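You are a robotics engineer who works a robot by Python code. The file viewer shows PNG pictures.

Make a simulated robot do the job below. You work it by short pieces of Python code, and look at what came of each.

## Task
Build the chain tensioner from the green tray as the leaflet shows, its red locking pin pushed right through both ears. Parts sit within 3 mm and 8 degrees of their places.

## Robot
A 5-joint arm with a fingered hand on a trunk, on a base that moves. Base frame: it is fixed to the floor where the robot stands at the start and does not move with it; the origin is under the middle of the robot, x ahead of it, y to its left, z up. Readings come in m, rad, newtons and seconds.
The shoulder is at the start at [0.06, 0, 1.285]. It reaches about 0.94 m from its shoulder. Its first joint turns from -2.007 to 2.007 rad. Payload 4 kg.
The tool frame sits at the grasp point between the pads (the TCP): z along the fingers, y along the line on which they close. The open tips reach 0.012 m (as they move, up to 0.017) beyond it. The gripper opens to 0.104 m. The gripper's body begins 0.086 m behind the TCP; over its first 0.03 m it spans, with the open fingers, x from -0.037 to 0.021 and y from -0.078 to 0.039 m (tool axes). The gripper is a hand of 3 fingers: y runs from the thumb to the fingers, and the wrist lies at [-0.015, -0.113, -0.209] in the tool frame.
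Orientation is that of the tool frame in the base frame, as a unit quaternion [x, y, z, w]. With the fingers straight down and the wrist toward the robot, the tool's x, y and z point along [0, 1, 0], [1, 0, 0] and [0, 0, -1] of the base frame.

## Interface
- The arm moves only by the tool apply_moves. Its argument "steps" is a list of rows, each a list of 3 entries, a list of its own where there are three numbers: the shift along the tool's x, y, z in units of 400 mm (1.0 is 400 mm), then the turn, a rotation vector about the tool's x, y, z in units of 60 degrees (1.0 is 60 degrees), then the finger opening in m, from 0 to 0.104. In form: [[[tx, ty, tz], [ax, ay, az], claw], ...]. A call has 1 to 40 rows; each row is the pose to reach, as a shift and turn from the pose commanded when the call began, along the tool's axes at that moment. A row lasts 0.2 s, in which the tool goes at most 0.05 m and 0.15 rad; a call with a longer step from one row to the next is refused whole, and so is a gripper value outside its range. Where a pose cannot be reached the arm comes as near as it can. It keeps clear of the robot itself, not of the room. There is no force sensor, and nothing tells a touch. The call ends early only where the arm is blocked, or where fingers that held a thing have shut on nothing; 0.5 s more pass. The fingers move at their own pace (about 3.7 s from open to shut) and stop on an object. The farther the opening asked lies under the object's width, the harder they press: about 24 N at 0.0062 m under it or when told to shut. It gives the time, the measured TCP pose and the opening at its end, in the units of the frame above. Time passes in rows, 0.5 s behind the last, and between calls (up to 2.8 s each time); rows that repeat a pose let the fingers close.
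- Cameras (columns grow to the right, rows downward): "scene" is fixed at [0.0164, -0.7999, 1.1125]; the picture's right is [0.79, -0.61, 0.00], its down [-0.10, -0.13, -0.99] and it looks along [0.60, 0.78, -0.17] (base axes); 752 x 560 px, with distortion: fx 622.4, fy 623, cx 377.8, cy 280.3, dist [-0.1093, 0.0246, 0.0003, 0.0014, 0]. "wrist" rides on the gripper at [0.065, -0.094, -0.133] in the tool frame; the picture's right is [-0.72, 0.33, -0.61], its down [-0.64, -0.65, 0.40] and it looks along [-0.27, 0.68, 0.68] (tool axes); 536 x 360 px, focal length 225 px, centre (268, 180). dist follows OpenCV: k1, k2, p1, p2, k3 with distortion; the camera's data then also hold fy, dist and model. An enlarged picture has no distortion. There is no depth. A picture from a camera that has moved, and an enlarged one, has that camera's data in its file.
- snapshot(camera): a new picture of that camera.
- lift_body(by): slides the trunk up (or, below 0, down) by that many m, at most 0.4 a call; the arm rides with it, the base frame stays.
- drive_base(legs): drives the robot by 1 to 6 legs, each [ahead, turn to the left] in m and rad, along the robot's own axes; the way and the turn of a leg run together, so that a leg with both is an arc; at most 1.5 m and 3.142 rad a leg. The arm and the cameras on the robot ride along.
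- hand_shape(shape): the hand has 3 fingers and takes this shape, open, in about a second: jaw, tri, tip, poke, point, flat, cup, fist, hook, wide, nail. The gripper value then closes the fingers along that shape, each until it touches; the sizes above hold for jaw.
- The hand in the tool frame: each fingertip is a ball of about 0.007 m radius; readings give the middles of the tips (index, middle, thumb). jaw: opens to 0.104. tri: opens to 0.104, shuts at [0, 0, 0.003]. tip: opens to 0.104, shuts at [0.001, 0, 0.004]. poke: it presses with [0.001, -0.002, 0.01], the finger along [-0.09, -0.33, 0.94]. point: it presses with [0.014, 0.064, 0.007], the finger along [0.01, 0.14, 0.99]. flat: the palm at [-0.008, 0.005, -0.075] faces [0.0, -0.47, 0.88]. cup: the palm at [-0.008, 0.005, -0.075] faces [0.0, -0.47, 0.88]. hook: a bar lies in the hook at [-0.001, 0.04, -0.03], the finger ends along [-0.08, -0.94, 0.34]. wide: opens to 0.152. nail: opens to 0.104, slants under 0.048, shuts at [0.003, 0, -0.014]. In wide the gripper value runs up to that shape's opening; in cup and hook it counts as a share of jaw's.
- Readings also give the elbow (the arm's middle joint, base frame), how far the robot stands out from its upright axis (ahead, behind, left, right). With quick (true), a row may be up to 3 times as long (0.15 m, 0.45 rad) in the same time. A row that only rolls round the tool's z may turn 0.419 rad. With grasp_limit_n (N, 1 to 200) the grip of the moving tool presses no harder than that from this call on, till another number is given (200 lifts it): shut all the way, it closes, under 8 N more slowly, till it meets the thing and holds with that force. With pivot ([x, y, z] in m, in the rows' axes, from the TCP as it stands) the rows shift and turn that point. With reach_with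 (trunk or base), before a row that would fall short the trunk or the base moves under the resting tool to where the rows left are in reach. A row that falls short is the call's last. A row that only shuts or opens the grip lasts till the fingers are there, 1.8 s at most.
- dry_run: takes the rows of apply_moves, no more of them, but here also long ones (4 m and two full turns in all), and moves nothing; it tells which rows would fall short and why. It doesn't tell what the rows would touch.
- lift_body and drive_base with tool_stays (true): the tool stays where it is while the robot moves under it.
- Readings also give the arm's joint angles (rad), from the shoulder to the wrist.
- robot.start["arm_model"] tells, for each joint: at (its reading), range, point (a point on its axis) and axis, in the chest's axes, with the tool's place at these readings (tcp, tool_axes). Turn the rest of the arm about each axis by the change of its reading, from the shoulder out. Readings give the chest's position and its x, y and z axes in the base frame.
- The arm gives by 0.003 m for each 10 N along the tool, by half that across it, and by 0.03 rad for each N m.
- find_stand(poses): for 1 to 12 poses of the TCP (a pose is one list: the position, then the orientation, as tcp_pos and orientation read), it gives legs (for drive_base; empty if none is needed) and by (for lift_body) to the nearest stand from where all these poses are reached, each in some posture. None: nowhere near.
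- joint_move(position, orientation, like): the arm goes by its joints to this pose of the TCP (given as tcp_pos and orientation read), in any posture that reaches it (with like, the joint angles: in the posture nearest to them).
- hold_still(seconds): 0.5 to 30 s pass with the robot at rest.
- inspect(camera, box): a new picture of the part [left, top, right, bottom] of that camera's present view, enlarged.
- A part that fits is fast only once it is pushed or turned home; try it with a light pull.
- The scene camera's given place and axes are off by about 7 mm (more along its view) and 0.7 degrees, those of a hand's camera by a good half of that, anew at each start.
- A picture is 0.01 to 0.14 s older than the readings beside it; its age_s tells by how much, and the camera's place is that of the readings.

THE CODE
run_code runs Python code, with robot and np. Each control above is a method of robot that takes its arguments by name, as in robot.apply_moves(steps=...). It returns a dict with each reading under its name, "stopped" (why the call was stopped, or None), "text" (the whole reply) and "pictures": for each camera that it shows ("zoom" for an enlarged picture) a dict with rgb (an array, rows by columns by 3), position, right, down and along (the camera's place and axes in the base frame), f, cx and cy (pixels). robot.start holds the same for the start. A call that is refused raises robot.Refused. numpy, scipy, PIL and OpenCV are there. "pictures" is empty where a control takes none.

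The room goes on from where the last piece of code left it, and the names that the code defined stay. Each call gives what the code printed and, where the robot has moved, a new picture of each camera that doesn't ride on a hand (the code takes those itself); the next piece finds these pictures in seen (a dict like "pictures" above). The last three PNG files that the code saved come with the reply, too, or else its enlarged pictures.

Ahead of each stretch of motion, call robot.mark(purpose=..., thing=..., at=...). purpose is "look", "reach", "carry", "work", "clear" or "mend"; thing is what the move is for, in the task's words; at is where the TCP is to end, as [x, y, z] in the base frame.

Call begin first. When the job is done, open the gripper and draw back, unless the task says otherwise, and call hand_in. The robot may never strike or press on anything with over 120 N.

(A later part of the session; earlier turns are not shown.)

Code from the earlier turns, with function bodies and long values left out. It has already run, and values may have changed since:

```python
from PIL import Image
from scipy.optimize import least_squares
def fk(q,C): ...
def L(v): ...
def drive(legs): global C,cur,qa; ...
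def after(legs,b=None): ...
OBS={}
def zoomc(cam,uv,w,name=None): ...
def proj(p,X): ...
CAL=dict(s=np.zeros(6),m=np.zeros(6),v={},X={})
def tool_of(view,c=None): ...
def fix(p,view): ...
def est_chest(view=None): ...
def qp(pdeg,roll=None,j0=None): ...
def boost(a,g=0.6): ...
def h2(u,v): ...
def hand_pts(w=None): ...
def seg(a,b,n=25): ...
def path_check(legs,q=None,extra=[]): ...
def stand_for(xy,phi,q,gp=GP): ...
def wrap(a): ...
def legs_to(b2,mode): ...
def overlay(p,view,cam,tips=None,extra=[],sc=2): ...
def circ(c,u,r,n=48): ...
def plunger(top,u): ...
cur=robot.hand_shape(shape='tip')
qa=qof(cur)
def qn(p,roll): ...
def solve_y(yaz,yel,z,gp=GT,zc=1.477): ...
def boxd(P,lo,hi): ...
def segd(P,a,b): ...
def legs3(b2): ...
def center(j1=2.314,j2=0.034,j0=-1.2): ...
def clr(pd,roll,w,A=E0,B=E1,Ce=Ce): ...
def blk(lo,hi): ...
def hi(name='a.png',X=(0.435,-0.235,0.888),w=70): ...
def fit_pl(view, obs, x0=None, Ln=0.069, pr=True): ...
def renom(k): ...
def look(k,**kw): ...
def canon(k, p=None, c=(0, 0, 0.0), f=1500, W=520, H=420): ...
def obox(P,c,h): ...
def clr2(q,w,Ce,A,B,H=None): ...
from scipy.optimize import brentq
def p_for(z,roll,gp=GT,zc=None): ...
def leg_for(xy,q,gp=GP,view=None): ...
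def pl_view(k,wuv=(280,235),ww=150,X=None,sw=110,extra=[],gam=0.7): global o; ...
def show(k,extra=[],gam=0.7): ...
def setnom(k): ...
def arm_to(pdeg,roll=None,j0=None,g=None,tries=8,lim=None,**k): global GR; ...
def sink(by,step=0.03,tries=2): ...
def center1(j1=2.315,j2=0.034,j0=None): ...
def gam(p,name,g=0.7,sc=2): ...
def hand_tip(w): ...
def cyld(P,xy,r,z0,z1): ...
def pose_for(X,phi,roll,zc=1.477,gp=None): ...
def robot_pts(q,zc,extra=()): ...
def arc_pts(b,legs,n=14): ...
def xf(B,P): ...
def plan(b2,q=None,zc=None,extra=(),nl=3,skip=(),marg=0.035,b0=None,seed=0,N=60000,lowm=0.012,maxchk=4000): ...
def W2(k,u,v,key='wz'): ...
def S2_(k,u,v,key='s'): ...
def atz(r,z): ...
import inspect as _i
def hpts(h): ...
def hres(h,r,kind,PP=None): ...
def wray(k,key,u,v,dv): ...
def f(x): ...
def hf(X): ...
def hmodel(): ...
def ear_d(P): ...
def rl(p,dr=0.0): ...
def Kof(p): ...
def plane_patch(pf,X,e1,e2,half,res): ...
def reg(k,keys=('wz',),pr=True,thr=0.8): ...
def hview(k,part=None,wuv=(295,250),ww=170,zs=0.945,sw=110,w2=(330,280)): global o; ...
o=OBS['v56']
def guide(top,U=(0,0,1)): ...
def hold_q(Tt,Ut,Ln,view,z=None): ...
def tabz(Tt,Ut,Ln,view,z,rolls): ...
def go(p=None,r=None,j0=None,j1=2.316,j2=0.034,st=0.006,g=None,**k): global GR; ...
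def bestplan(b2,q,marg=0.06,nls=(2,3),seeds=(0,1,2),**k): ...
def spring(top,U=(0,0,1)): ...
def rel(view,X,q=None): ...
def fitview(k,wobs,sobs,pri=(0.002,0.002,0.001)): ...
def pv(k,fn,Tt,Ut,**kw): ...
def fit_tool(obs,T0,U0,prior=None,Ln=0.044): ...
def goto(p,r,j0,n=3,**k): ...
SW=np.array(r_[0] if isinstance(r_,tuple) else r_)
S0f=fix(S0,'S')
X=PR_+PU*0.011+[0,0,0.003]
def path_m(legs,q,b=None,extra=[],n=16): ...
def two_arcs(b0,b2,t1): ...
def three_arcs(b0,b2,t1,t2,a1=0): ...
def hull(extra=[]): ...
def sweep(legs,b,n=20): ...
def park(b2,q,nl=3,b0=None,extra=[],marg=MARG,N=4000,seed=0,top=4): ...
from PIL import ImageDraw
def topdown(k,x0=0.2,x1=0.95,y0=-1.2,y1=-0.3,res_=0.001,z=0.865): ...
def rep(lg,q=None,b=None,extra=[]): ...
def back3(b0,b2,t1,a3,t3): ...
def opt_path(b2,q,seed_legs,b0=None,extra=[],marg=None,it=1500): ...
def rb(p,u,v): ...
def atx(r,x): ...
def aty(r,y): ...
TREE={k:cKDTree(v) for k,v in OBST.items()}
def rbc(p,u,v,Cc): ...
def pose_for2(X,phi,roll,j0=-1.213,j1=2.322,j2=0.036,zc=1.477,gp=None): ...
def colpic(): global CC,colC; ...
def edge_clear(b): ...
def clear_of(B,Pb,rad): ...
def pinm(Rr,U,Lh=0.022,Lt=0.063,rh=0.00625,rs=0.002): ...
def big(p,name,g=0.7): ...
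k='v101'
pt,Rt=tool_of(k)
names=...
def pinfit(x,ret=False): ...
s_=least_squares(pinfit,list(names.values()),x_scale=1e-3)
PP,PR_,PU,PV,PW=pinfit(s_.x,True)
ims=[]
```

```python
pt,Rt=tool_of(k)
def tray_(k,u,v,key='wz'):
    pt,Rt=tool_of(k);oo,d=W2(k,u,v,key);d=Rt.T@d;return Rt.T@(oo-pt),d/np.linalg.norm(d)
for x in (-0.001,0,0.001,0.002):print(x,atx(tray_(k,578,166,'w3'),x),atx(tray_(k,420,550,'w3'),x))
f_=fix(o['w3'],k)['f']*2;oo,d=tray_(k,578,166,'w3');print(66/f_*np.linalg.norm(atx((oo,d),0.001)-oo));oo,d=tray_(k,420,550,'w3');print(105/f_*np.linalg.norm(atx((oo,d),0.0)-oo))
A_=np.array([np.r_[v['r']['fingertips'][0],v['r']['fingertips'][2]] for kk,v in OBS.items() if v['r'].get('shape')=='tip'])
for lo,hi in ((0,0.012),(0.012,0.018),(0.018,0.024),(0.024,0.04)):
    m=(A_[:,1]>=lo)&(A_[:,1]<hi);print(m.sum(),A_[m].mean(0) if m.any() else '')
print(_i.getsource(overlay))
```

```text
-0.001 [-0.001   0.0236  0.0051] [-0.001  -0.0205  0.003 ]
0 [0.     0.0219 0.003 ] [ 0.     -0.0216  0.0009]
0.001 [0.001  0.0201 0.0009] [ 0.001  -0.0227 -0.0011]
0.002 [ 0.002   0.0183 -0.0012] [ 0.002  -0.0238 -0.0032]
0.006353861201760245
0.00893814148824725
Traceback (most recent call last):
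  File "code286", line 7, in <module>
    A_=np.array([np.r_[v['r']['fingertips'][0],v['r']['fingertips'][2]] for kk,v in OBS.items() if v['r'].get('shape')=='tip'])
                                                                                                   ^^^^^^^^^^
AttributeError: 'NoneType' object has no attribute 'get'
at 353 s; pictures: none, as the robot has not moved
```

```python
ks=[kk for kk,v in OBS.items() if v.get('r') and v['r'].get('shape')=='tip' and 's' in v];print(ks)
A_=np.array([np.r_[OBS[kk]['r']['fingertips'][0],OBS[kk]['r']['fingertips'][2]] for kk in ks])
for lo,hi in ((0,0.012),(0.012,0.018),(0.018,0.024),(0.024,0.04)):
    m=(A_[:,1]>=lo)&(A_[:,1]<hi);print(m.sum(),A_[m].mean(0) if m.any() else '')
sel=[kk for kk in ['v27','v29','v32','v36','v41','v42','v44','v47','v48','v50','v66','v67','v70','v82','v83','v85'] if kk in OBS]
ims=[]
for kk in sel:
    im=Image.fromarray((255*(overlay(OBS[kk]['s'],kk,'s')/255.)**0.6).astype(np.uint8)).resize((376,280));ImageDraw.Draw(im).text((5,5),kk,fill=(255,0,0));ims.append(np.array(im))
Image.fromarray(np.vstack([np.hstack(ims[i:i+4]) for i in range(0,16,4)])).save('a.png')
```

```text
['v13', 'v14', 'v15', 'v16', 'v17', 'v18', 'v19', 'v20', 'v21', 'v22', 'v23', 'v24', 'v25', 'v26', 'v27', 'v28', 'v29', 'v30', 'v31', 'v32', 'v33', 'v34', 'v35', 'v36', 'v37', 'v38', 'v39', 'v40', 'v41', 'v42', 'v43', 'v44', 'v45', 'v46', 'v47', 'v48', 'v49', 'v50', 'v51', 'v52', 'v53', 'v54', 'v55', 'v56', 'v57', 'v58', 'v59', 'v60', 'v61', 'v62', 'v63', 'v64', 'v65', 'v66', 'v67', 'v68', 'v69', 'v70', 'v71', 'v72', 'v73', 'v74', 'v75', 'v76', 'v77', 'v78', 'v79', 'v80', 'v81', 'v82', 'v83', 'v84', 'v85', 'v86', 'v87', 'v88', 'v89', 'v90', 'v91', 'v92', 'v93', 'v94', 'v95', 'v96', 'v97', 'v98', 'v99', 'v100', 'v101']
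28 [ 0.001   0.0067  0.0042  0.     -0.0136  0.0035]
26 [ 0.0005  0.0139  0.0041  0.0006 -0.0169  0.0027]
21 [ 0.0001  0.0211  0.0042 -0.0001 -0.022   0.0032]
12 [-0.0005  0.0317  0.0038 -0.0004 -0.0326  0.0031]
at 353 s; pictures: a.png
```

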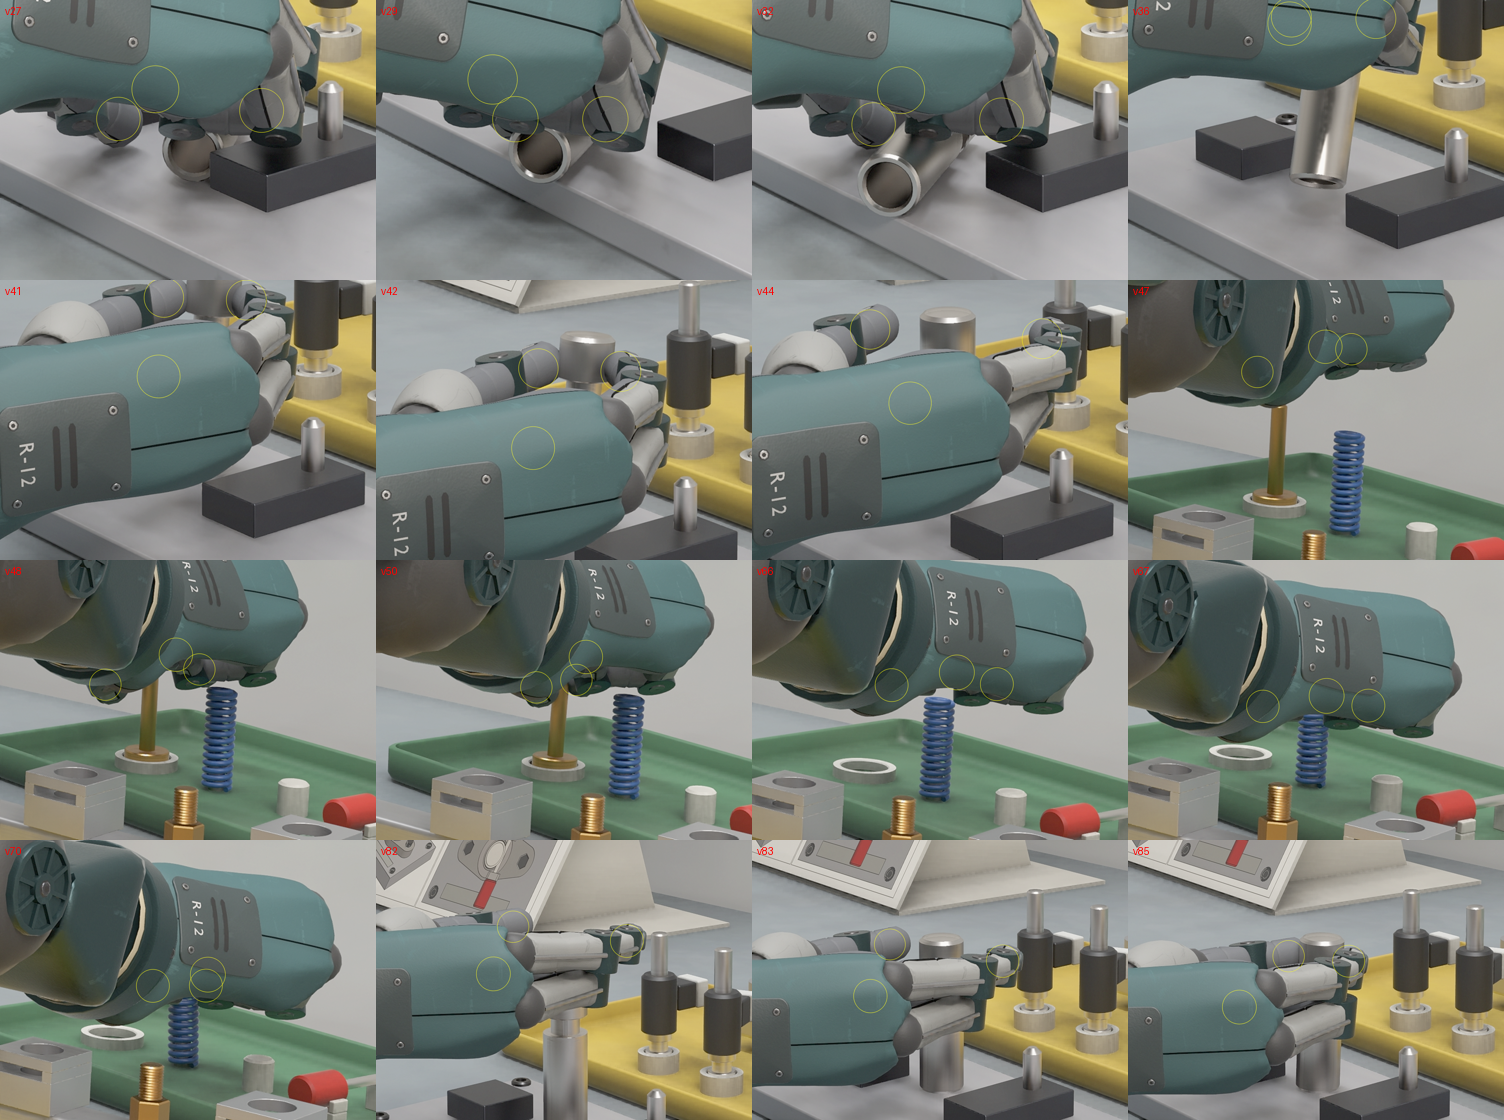

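```python
def balls(kk,key,cam,B,g=0.6,extra=[]):
    p=OBS[kk][key];pf=fix(p,'S' if cam=='s' else kk);a=p['rgb'];pt,Rt=tool_of(kk)
    im=Image.fromarray((255*(a/255.)**g).astype(np.uint8)).resize((a.shape[1]*2,a.shape[0]*2),Image.LANCZOS);d=ImageDraw.Draw(im)
    for h in B:
        Xc=pt+Rt@np.array(h[:3]);v=Xc-pf['position'];Q=circ(Xc,v/np.linalg.norm(v),h[3]);d.line([tuple((proj(pf,x)+.5)*2-.5) for x in np.r_[Q,Q[:1]]],fill=(255,255,0))
    for Q in extra:d.line([tuple((proj(pf,x)+.5)*2-.5) for x in Q],fill=(255,0,255))
    return im
B_=[(-0.0004,0.0226,0.004,0.0063),(-0.0009,-0.0206,0.003,0.0087),(*SW,0.0015)]
for kk,n in (('v83','a.png'),('v27','b.png'),('v44','c.png')):
    print(kk,OBS[kk]['r']['gripper_width'],OBS[kk]['r']['fingertips'],CAL['v'].get(kk));balls(kk,'s','s',B_).save(n)
```

```text
v83 0.0423 [[-0.0008, 0.03, 0.0042], [-0.0085, -0.004, -0.0477], [-0.0007, -0.0302, 0.0031]] [ 0.0003 -0.0001  0.0007  0.      0.      0.    ]
v27 0.0335 [[0.0014, 0.0233, 0.0039], [-0.009, -0.0038, -0.047], [0.0004, -0.0238, 0.0034]] None
v44 0.0478 [[-0.0001, 0.0312, 0.0034], [-0.0091, -0.0032, -0.0469], [-0.0011, -0.0327, 0.0033]] None
at 353 s; pictures: a.png, b.png, c.png
```

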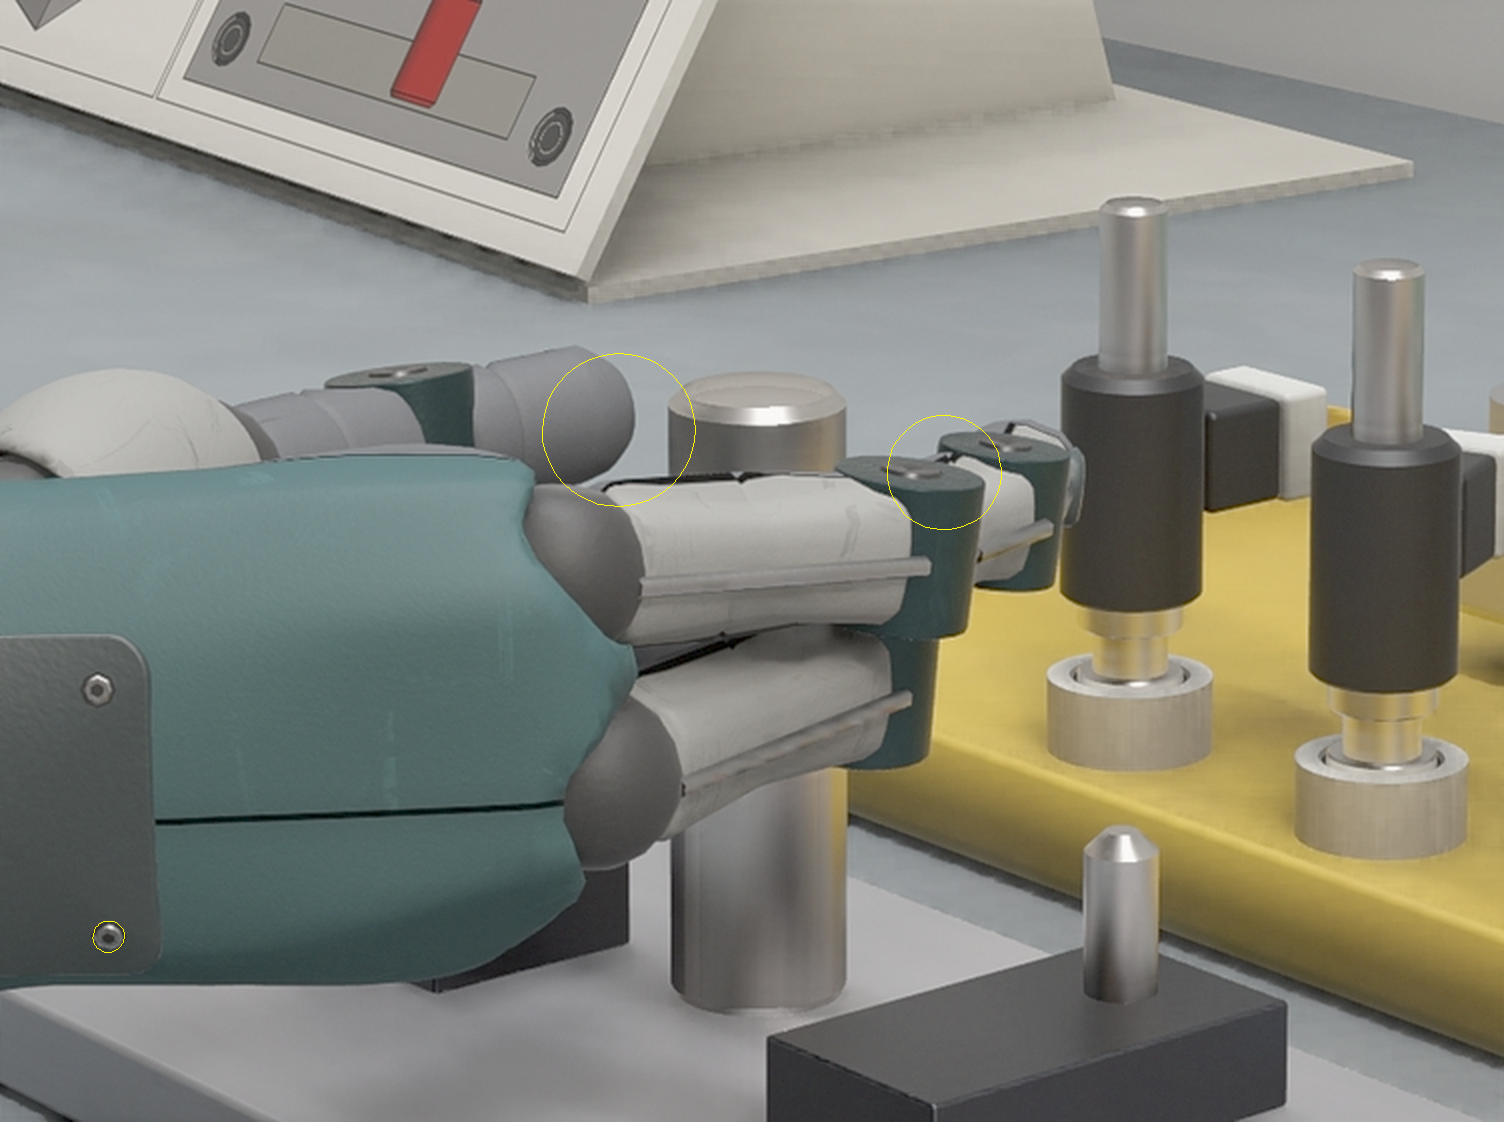

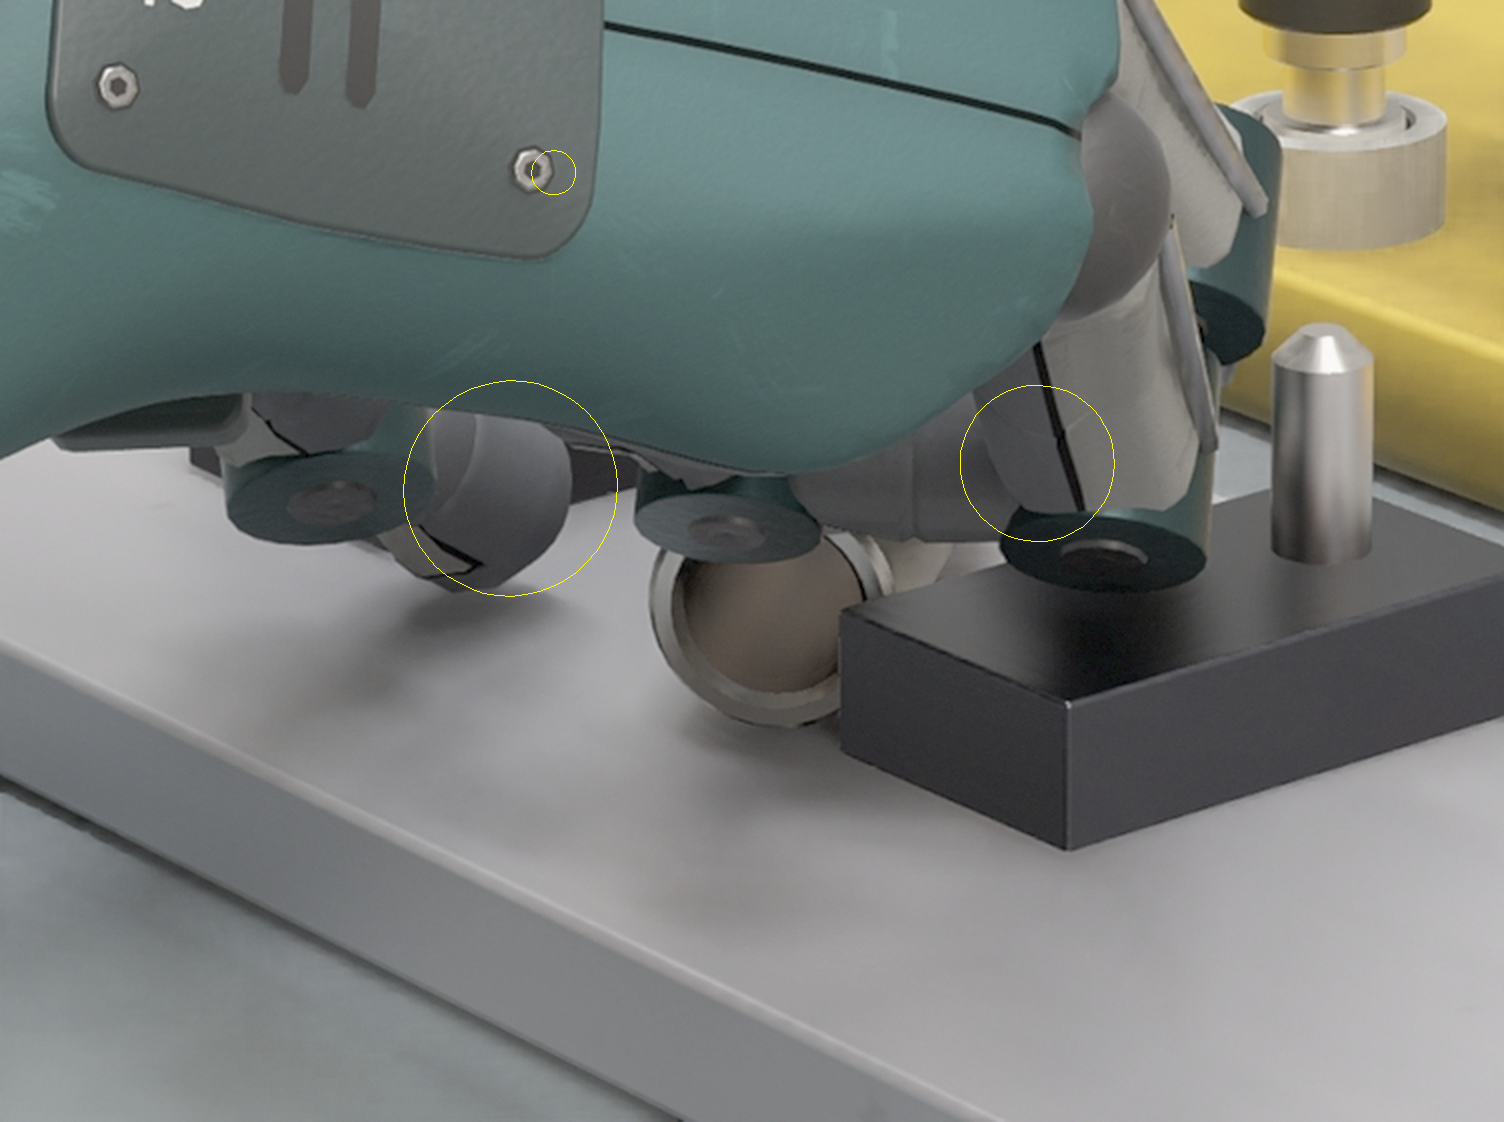

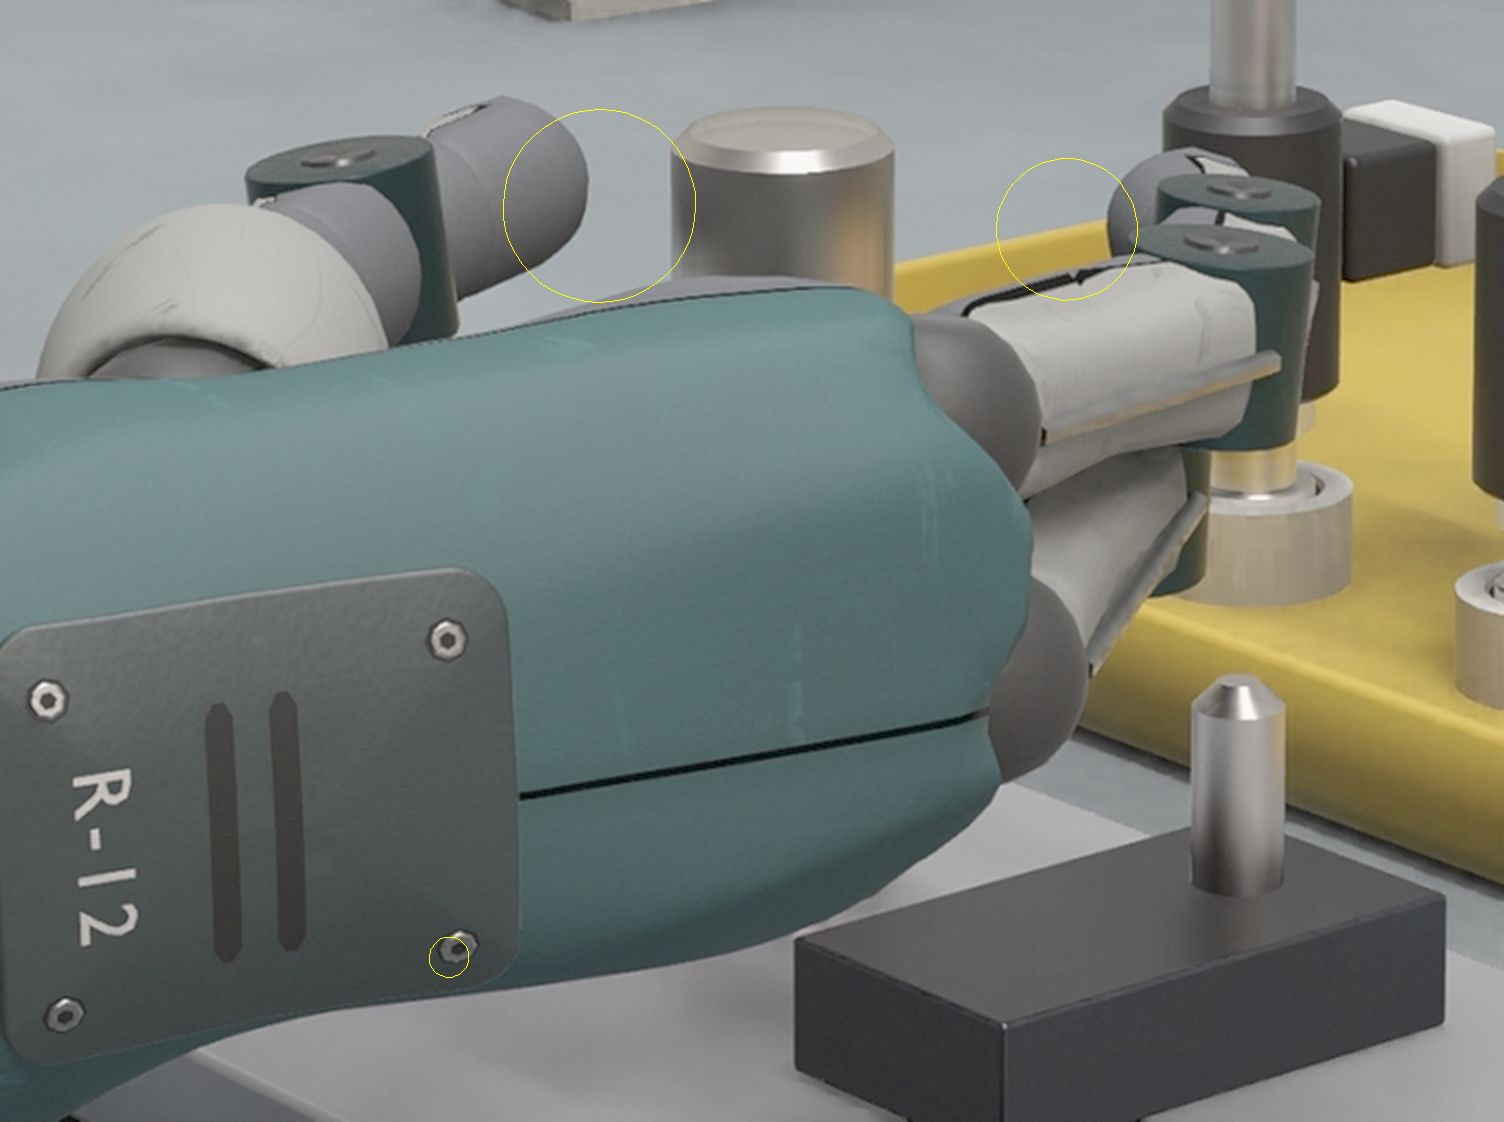

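```python
BI=np.array([0.0,0.0,0.004]);BT=np.array([-0.0005,0,0.003]);RI,RT=0.0062,0.008
def pf_(Xw):d=Xw-PR_;return np.array([d@PU,d@PV,d[2]])
def lipd(c,r):
    q=np.abs([c[0]-0.0119,abs(c[1])-0.00875,c[2]+0.0102])-[0.0038,0.00115,0.008];return np.linalg.norm(np.maximum(q,0))-r
def land(pt,Rt,pr=True):
    out=[]
    for B,r,sg in ((BI,RI,1),(BT,RT,-1)):
        c=lambda y:pf_(pt+Rt@(B+[0,y,0]))
        y0=brentq(lambda y:c(y)[1],-0.05,0.05)
        try:y=brentq(lambda y:np.hypot(*c(y)[1:])-r-0.0069,y0,y0+sg*0.04)
        except ValueError:y=y0+sg*0.015
        cc=c(y);out.append(np.r_[y,cc,np.degrees(np.arctan2(cc[2],abs(cc[1])))/1000,lipd(cc,r)]*1000)
    if pr:print(' idx y %.1f s %.1f l %.1f z %.1f th %.1f lip %.1f'%tuple(out[0]),'| thumb y %.1f s %.1f l %.1f z %.1f th %.1f lip %.1f'%tuple(out[1]),'skew %.1f'%np.degrees(np.arcsin(Rt[:,1]@PU)))
    return np.array(out)
def pred(view,p,r,j0=None,q=None):
    pt,Rt=tool_of(view);Ce=est_chest(view);dR=Rt@fk(qa,Ce)[1].T;pp,R=fk(qp(p,r,j0) if q is None else q,Ce);return pp,dR@R
for r in (1.08,1.12,1.17):
    for p in (26.5,27.5,28.5):
        print(r,p,end='');pp,R=pred(k,p,r);land(pp,R)
H=hand_tip(0.028);P=pp+H[:,:3]@R.T;print({kk:(TREE[kk].query(P)[0]-H[:,3]).min() for kk in ('rail','inj')})
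```

```text
1.08 26.5 idx y 13.6 s 23.8 l -10.1 z 8.4 th 39.7 lip 7.1 | thumb y -13.9 s 9.4 l 13.3 z 6.7 th 26.7 lip 1.5 skew 29.2
1.08 27.5 idx y 16.7 s 23.4 l -12.2 z 4.7 th 21.0 lip 4.4 | thumb y -14.7 s 7.1 l 14.6 z 3.2 th 12.2 lip -0.8 skew 29.3
1.08 28.5 idx y 18.3 s 22.2 l -13.1 z 0.9 th 4.0 lip 1.7 | thumb y -14.5 s 5.3 l 14.9 z -0.3 th -1.1 lip -1.9 skew 29.3
1.12 26.5 idx y 12.3 s 23.7 l -9.1 z 9.4 th 45.9 lip 7.9 | thumb y -12.5 s 11.0 l 12.2 z 8.5 th 34.9 lip 3.0 skew 28.1
1.12 27.5 idx y 15.9 s 23.5 l -11.8 z 5.7 th 25.7 lip 5.1 | thumb y -14.0 s 8.4 l 14.1 z 5.0 th 19.4 lip 0.3 skew 28.2
1.12 28.5 idx y 17.9 s 22.5 l -13.0 z 1.9 th 8.2 lip 2.3 | thumb y -14.3 s 6.4 l 14.8 z 1.5 th 5.7 lip -1.6 skew 28.2
1.17 26.5 idx y 10.0 s 23.3 l -7.4 z 10.8 th 55.5 lip 8.9 | thumb y -10.4 s 13.1 l 10.3 z 10.7 th 46.1 lip 4.9 skew 26.8
1.17 27.5 idx y 14.7 s 23.6 l -11.1 z 7.0 th 32.1 lip 5.9 | thumb y -12.9 s 10.1 l 13.1 z 7.2 th 28.8 lip 1.9 skew 26.9
1.17 28.5 idx y 17.2 s 22.8 l -12.7 z 3.1 th 13.7 lip 3.1 | thumb y -13.8 s 7.8 l 14.4 z 3.7 th 14.3 lip -0.6 skew 26.8
{'rail': np.float64(0.010516143716936651), 'inj': np.float64(0.029002630440218093)}
at 353 s; pictures: none, as the robot has not moved
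```

```python
GB=np.array([-0.00025,0.0003,0.0035])
def want(view,r=1.15,zt=4.0,smid=10.6):
    p=brentq(lambda p:land(*pred(view,p,r),pr=False)[:,3].mean()-zt,26,30);pp,R=pred(view,p,r);a=land(pp,R)
    d=PU*(smid-a[:,1].mean())/1000+R[:,1]*(a[:,0].mean()-0.3)/1000;az=cur['robot x, y, heading'][2]-qa[0]
    print('p %.2f'%p,'shift radial %.4f left %.4f'%(d[:2]@[np.cos(az),np.sin(az)],d[:2]@[-np.sin(az),np.cos(az)]));return p,pp+R@GB+d,d
p,Xt,d=want('v101')
lg=leg_for(Xt,qp(p,1.15),GB,'v101');print(lg,edge_clear(after([lg])))
drive([lg])
if not cur['stopped']:
    arm_to(23.5,1.15)
    pl_view('v102',wuv=(270,240),ww=130,X=X+[-0.035,-0.01,0.025],sw=150,extra=pinm(PR_,PU,0.0202,0.0628,0.0069,0.0017))
```

```text
idx y 16.9 s 23.1 l -12.5 z 4.0 th 17.6 lip 3.8 | thumb y -13.9 s 7.9 l 14.3 z 4.0 th 15.7 lip -0.3 skew 27.4
p 28.15 shift radial -0.0039 left -0.0022
error radial -0.0039 left -0.0022  z 0.8841
[-0.0102 -0.016 ] 0.02012159080192516
drive [0.0768, -0.0261, -1.633] [-1.204  2.313  0.04  -0.557  1.171] [0.7551, -0.359, 0.9459] [] dt 1.3
  rows 16 ok dj -0.003..0.005 bad 0 want -0.0021 use 0.0000 d -0.00019
[-1.203  2.314  0.037 -0.368  1.15 ] pitch 23.6 [0.7417, -0.3535, 0.9025] 0.0265 []
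idx [0.0008, 0.0214, 0.0039] [ 0.752  -0.3727  0.9033]
mid [-0.0084, -0.0042, -0.0473] [ 0.6981 -0.3625  0.922 ]
thumb [-0.0002, -0.0224, 0.0029] [ 0.7369 -0.3317  0.9004]
at 358 s; pictures: scene, a.png, b.png, c.png
```

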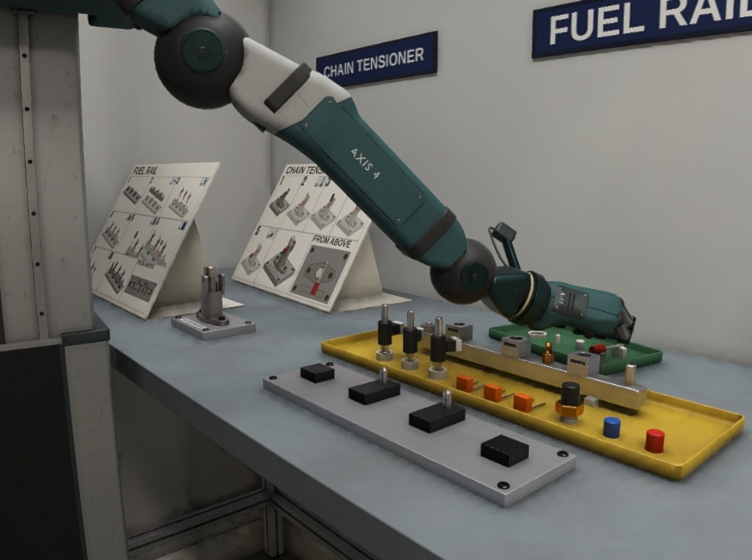

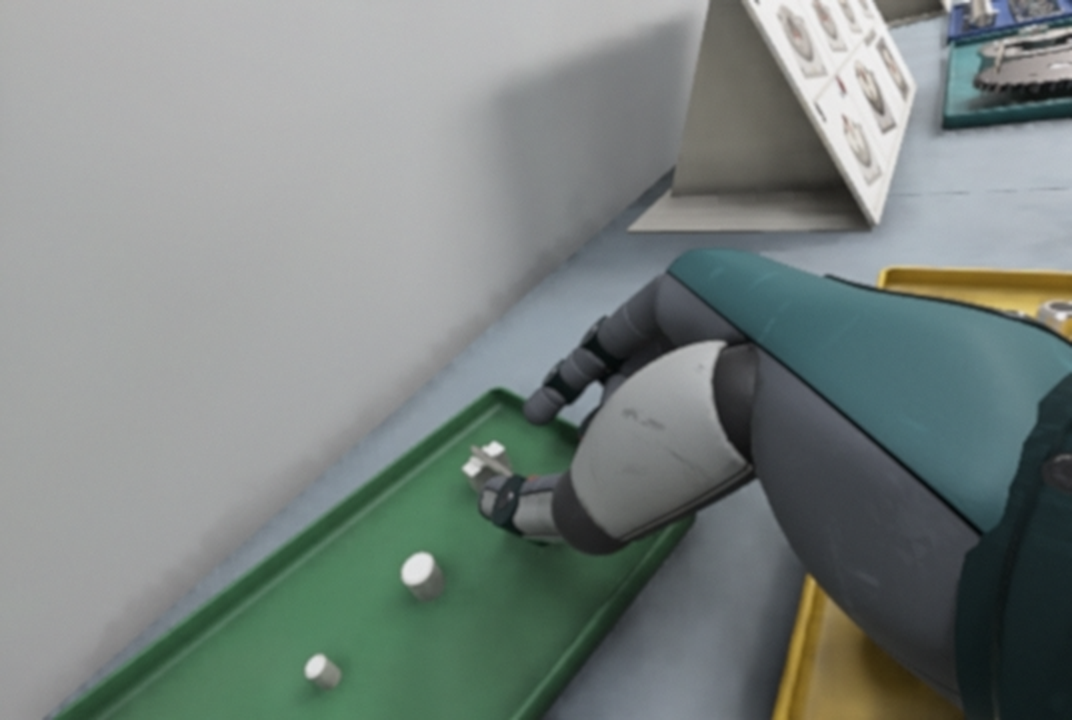

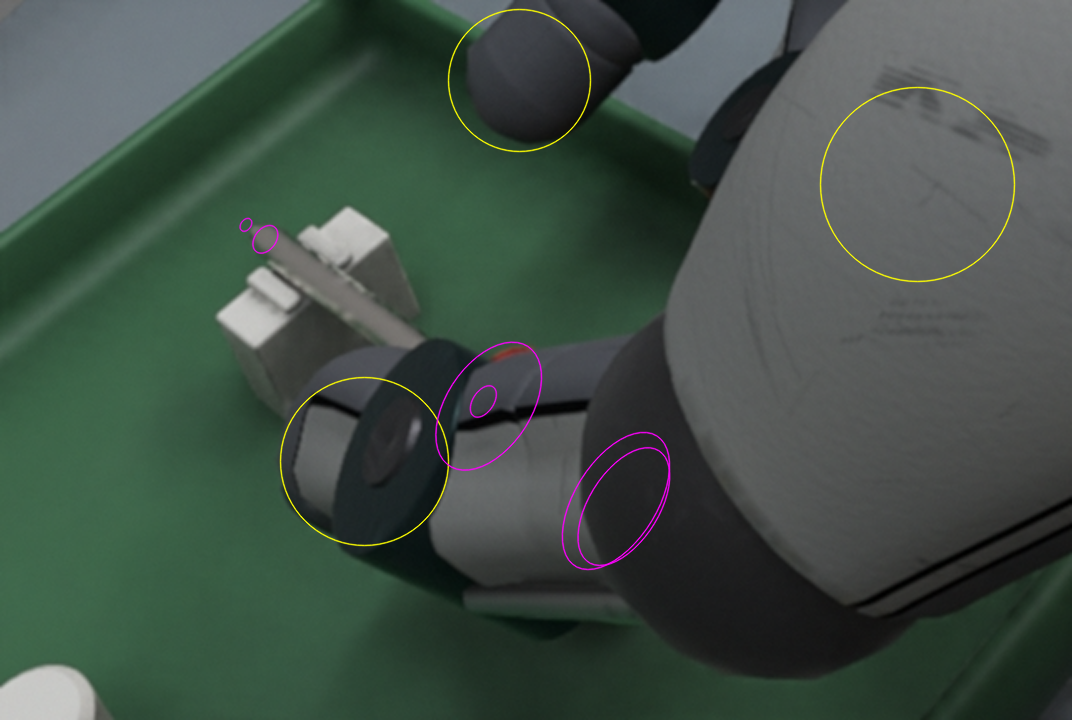

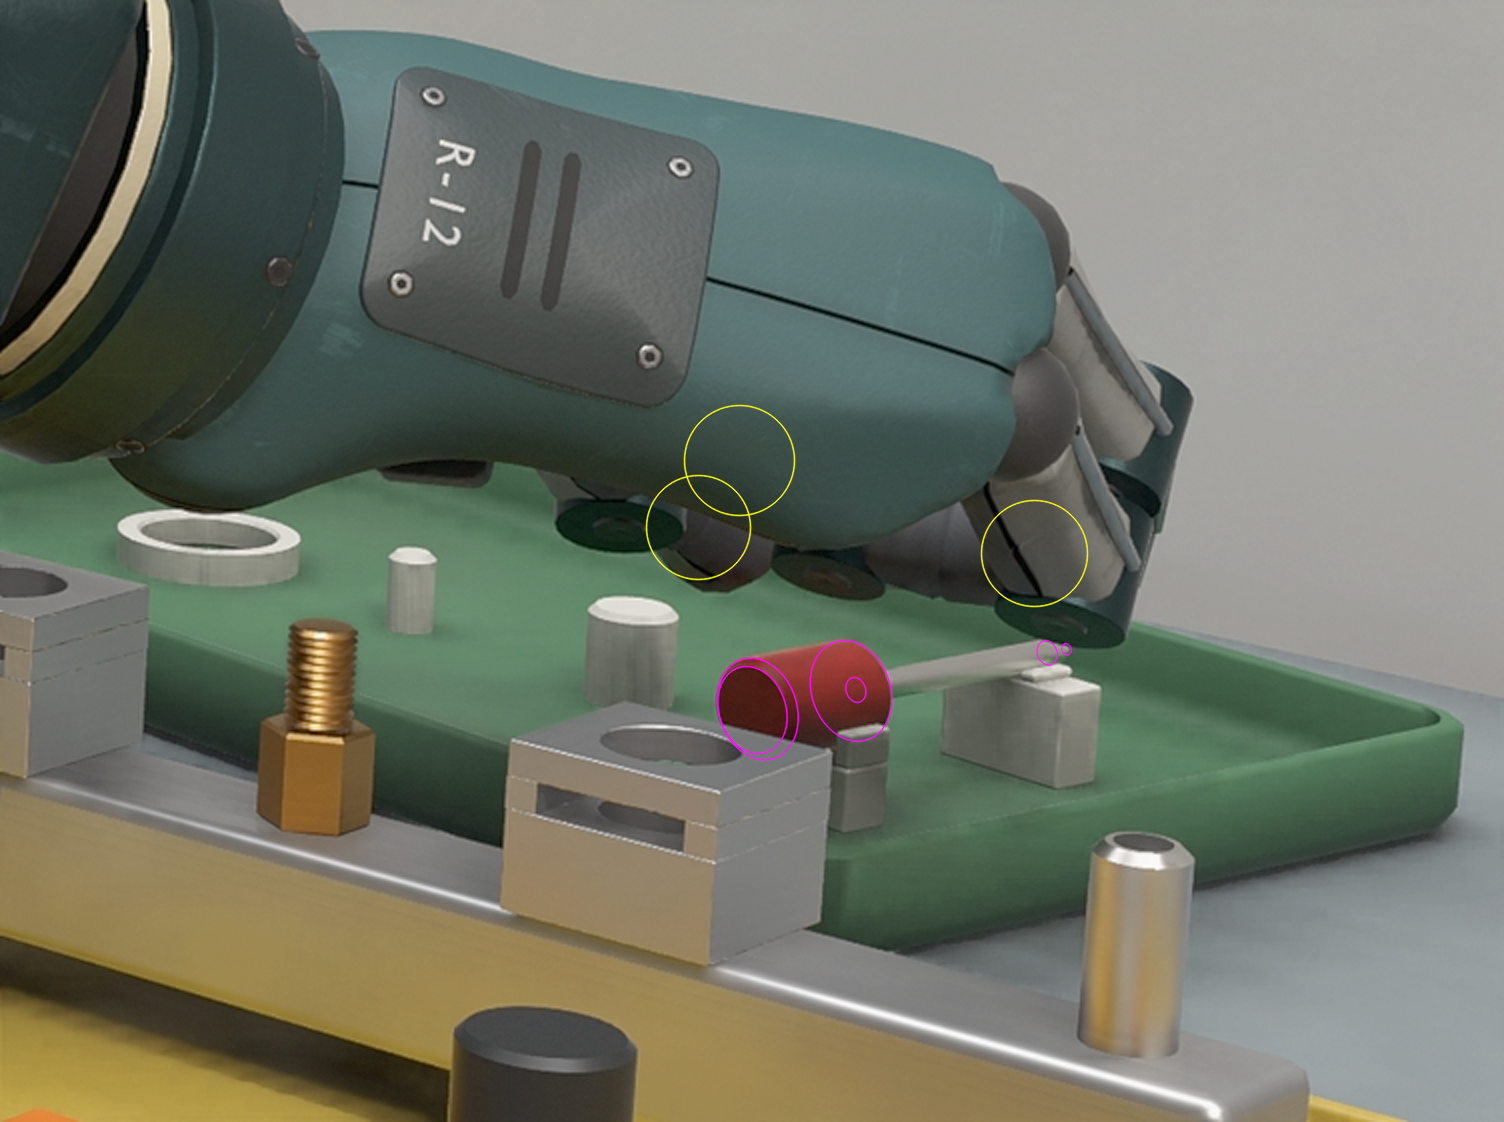

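```python
g=PP.get;h=g('hw')
FS=dict(lf=PW(g('f1'),h,g('zt')),lr=PW(g('f0'),h,g('zt')),rf=PW(g('f1'),-h,g('zt')),rr=PW(g('f0'),-h,g('zt')),rb=PW(g('f0'),-h,g('zf')))
fitview('v102',[(FS['lf'],216,317),(FS['lr'],255,350),(FS['rf'],348,205),(FS['rr'],389,234),(FS['rb'],420,312)],[(SW,649,356)])
p,Xt,d=want('v102')
pm=lambda Rr,U:pinm(Rr,U,0.0202,0.0628,0.0069,0.0017)
B_=[(0,0.022,0.004,0.0062),(-0.0005,-0.021,0.003,0.008),(*SW,0.0015)]
balls('v102','s','s',B_,extra=pm(PR_,PU)).save('c.png');balls('v102','wz','w',B_,extra=pm(PR_,PU)).save('b.png')
```

```text
dv [0.0013 0.     0.0001] [ 0.05  0.13 -0.    0.11  0.18  0.03 -0.12 -0.06 -0.08 -0.04  0.03 -0.05  0.08 -0.05  0.1  -0.07  0.13  0.09]
 idx y 15.0 s 18.2 l -12.5 z 3.9 th 17.5 lip 0.9 | thumb y -15.5 s 3.7 l 14.3 z 4.1 th 15.8 lip 0.9 skew 26.4
p 28.27 shift radial -0.0007 left 0.0003
at 358 s; pictures: c.png, b.png
```

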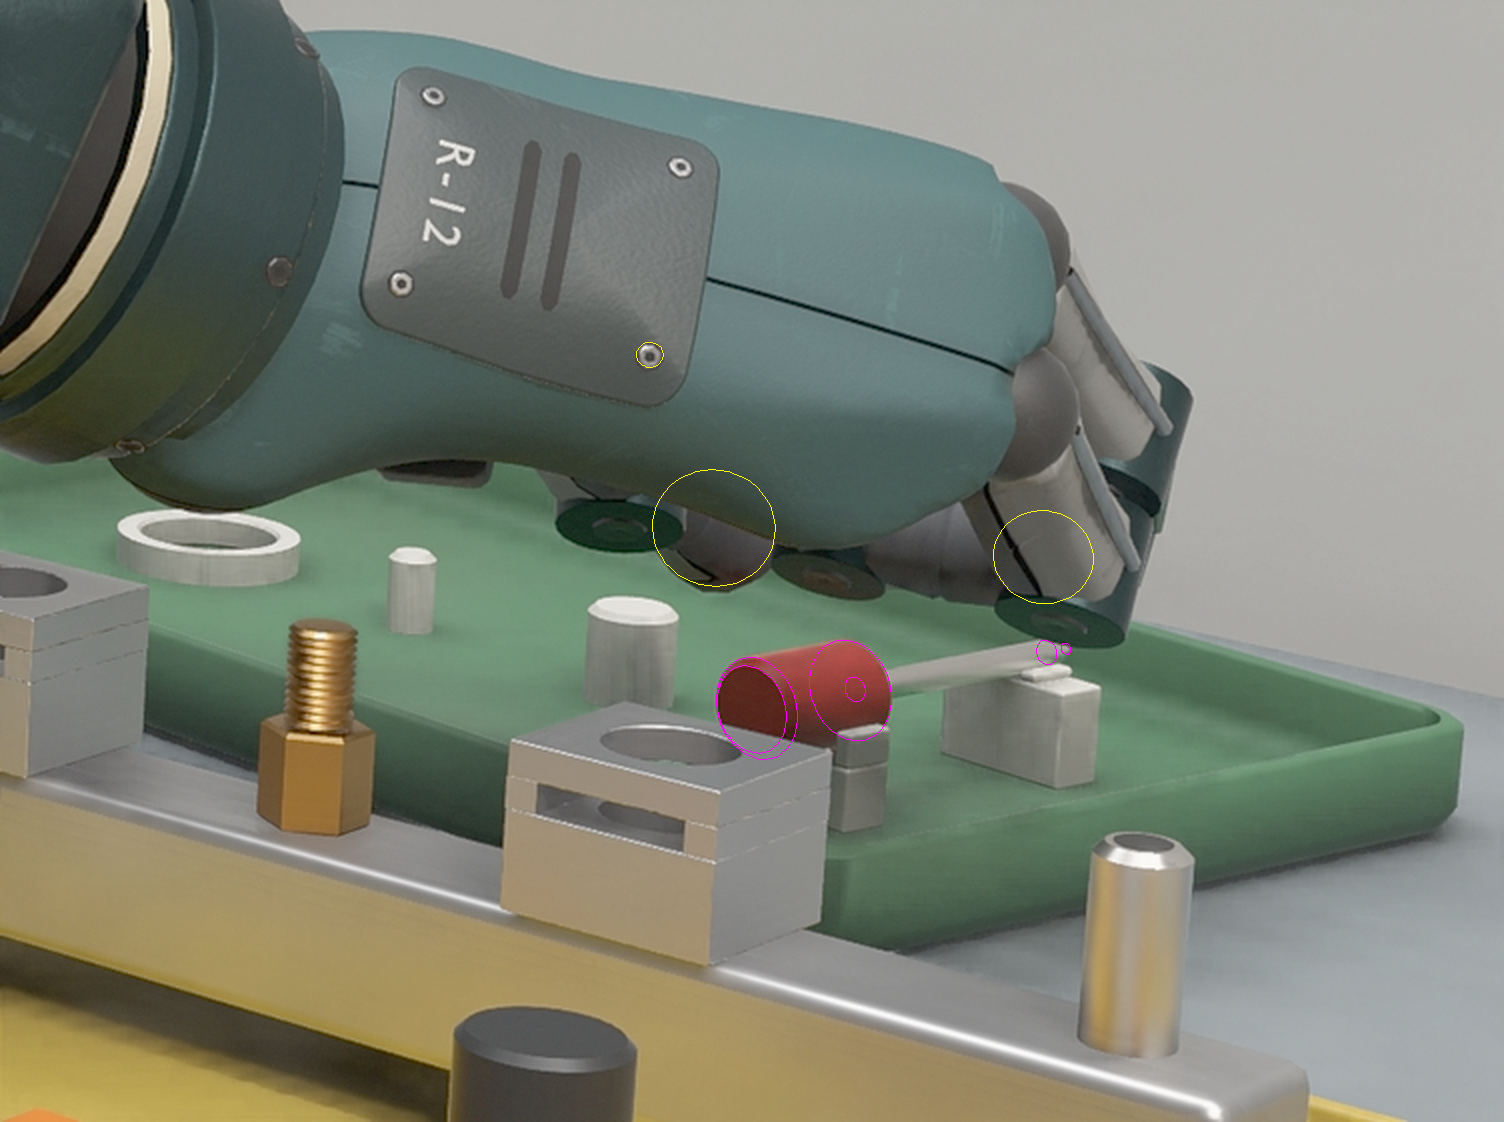

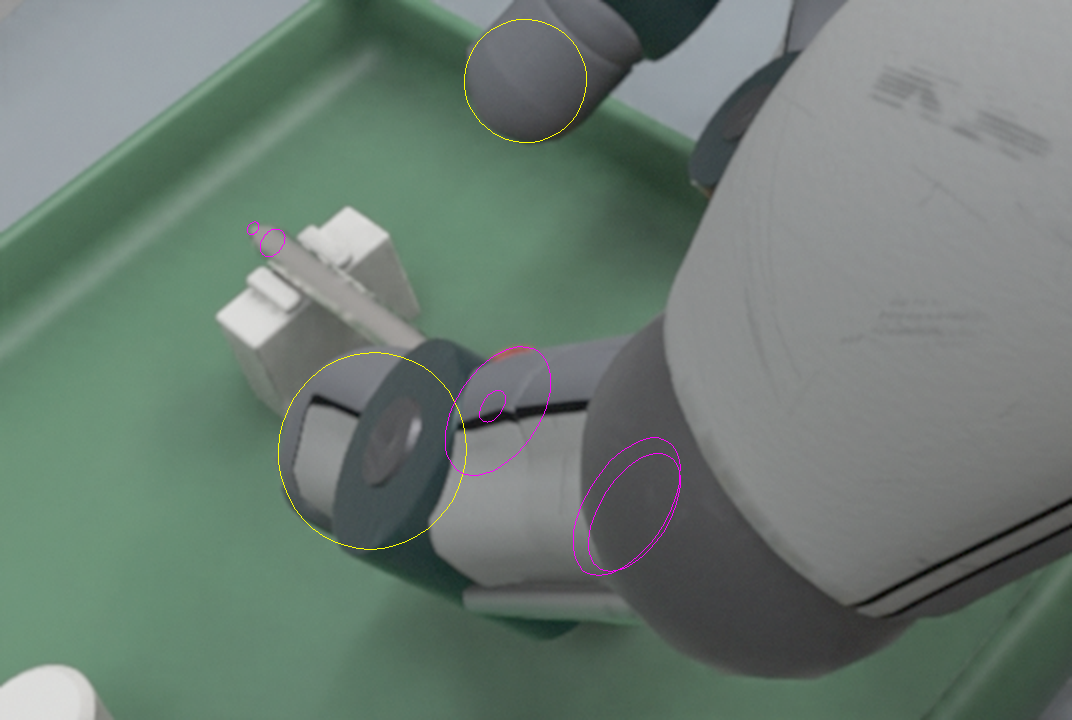

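```python
go(28.35,1.15,-1.203,j1=2.315,j2=0.035)
def tview(k,**kw):
    pl_view(k,wuv=(265,222),ww=110,X=X+[-0.035,-0.01,0.02],sw=140)
    ft=cur['fingertips'];B=[(0,ft[0][1]+0.0008,0.004,0.0062),(-0.0005,ft[2][1]+0.0014,0.003,0.008),(*SW,0.0015)]
    balls(k,'wz','w',B,extra=pm(PR_,PU)).save('b.png');balls(k,'s','s',B,extra=pm(PR_,PU)).save('c.png')
tview('v103')
```

```text
[-1.204  2.314  0.037 -0.293  1.155] pitch 27.9 [0.7353, -0.3505, 0.8872] 0.0265 []
idx [0.0008, 0.0214, 0.0039] [ 0.7453 -0.3691  0.8861]
mid [-0.0084, -0.0042, -0.0473] [ 0.6927 -0.3595  0.9087]
thumb [-0.0002, -0.0224, 0.0029] [ 0.7301 -0.328   0.8857]
at 361 s; pictures: scene, a.png, b.png, c.png
```

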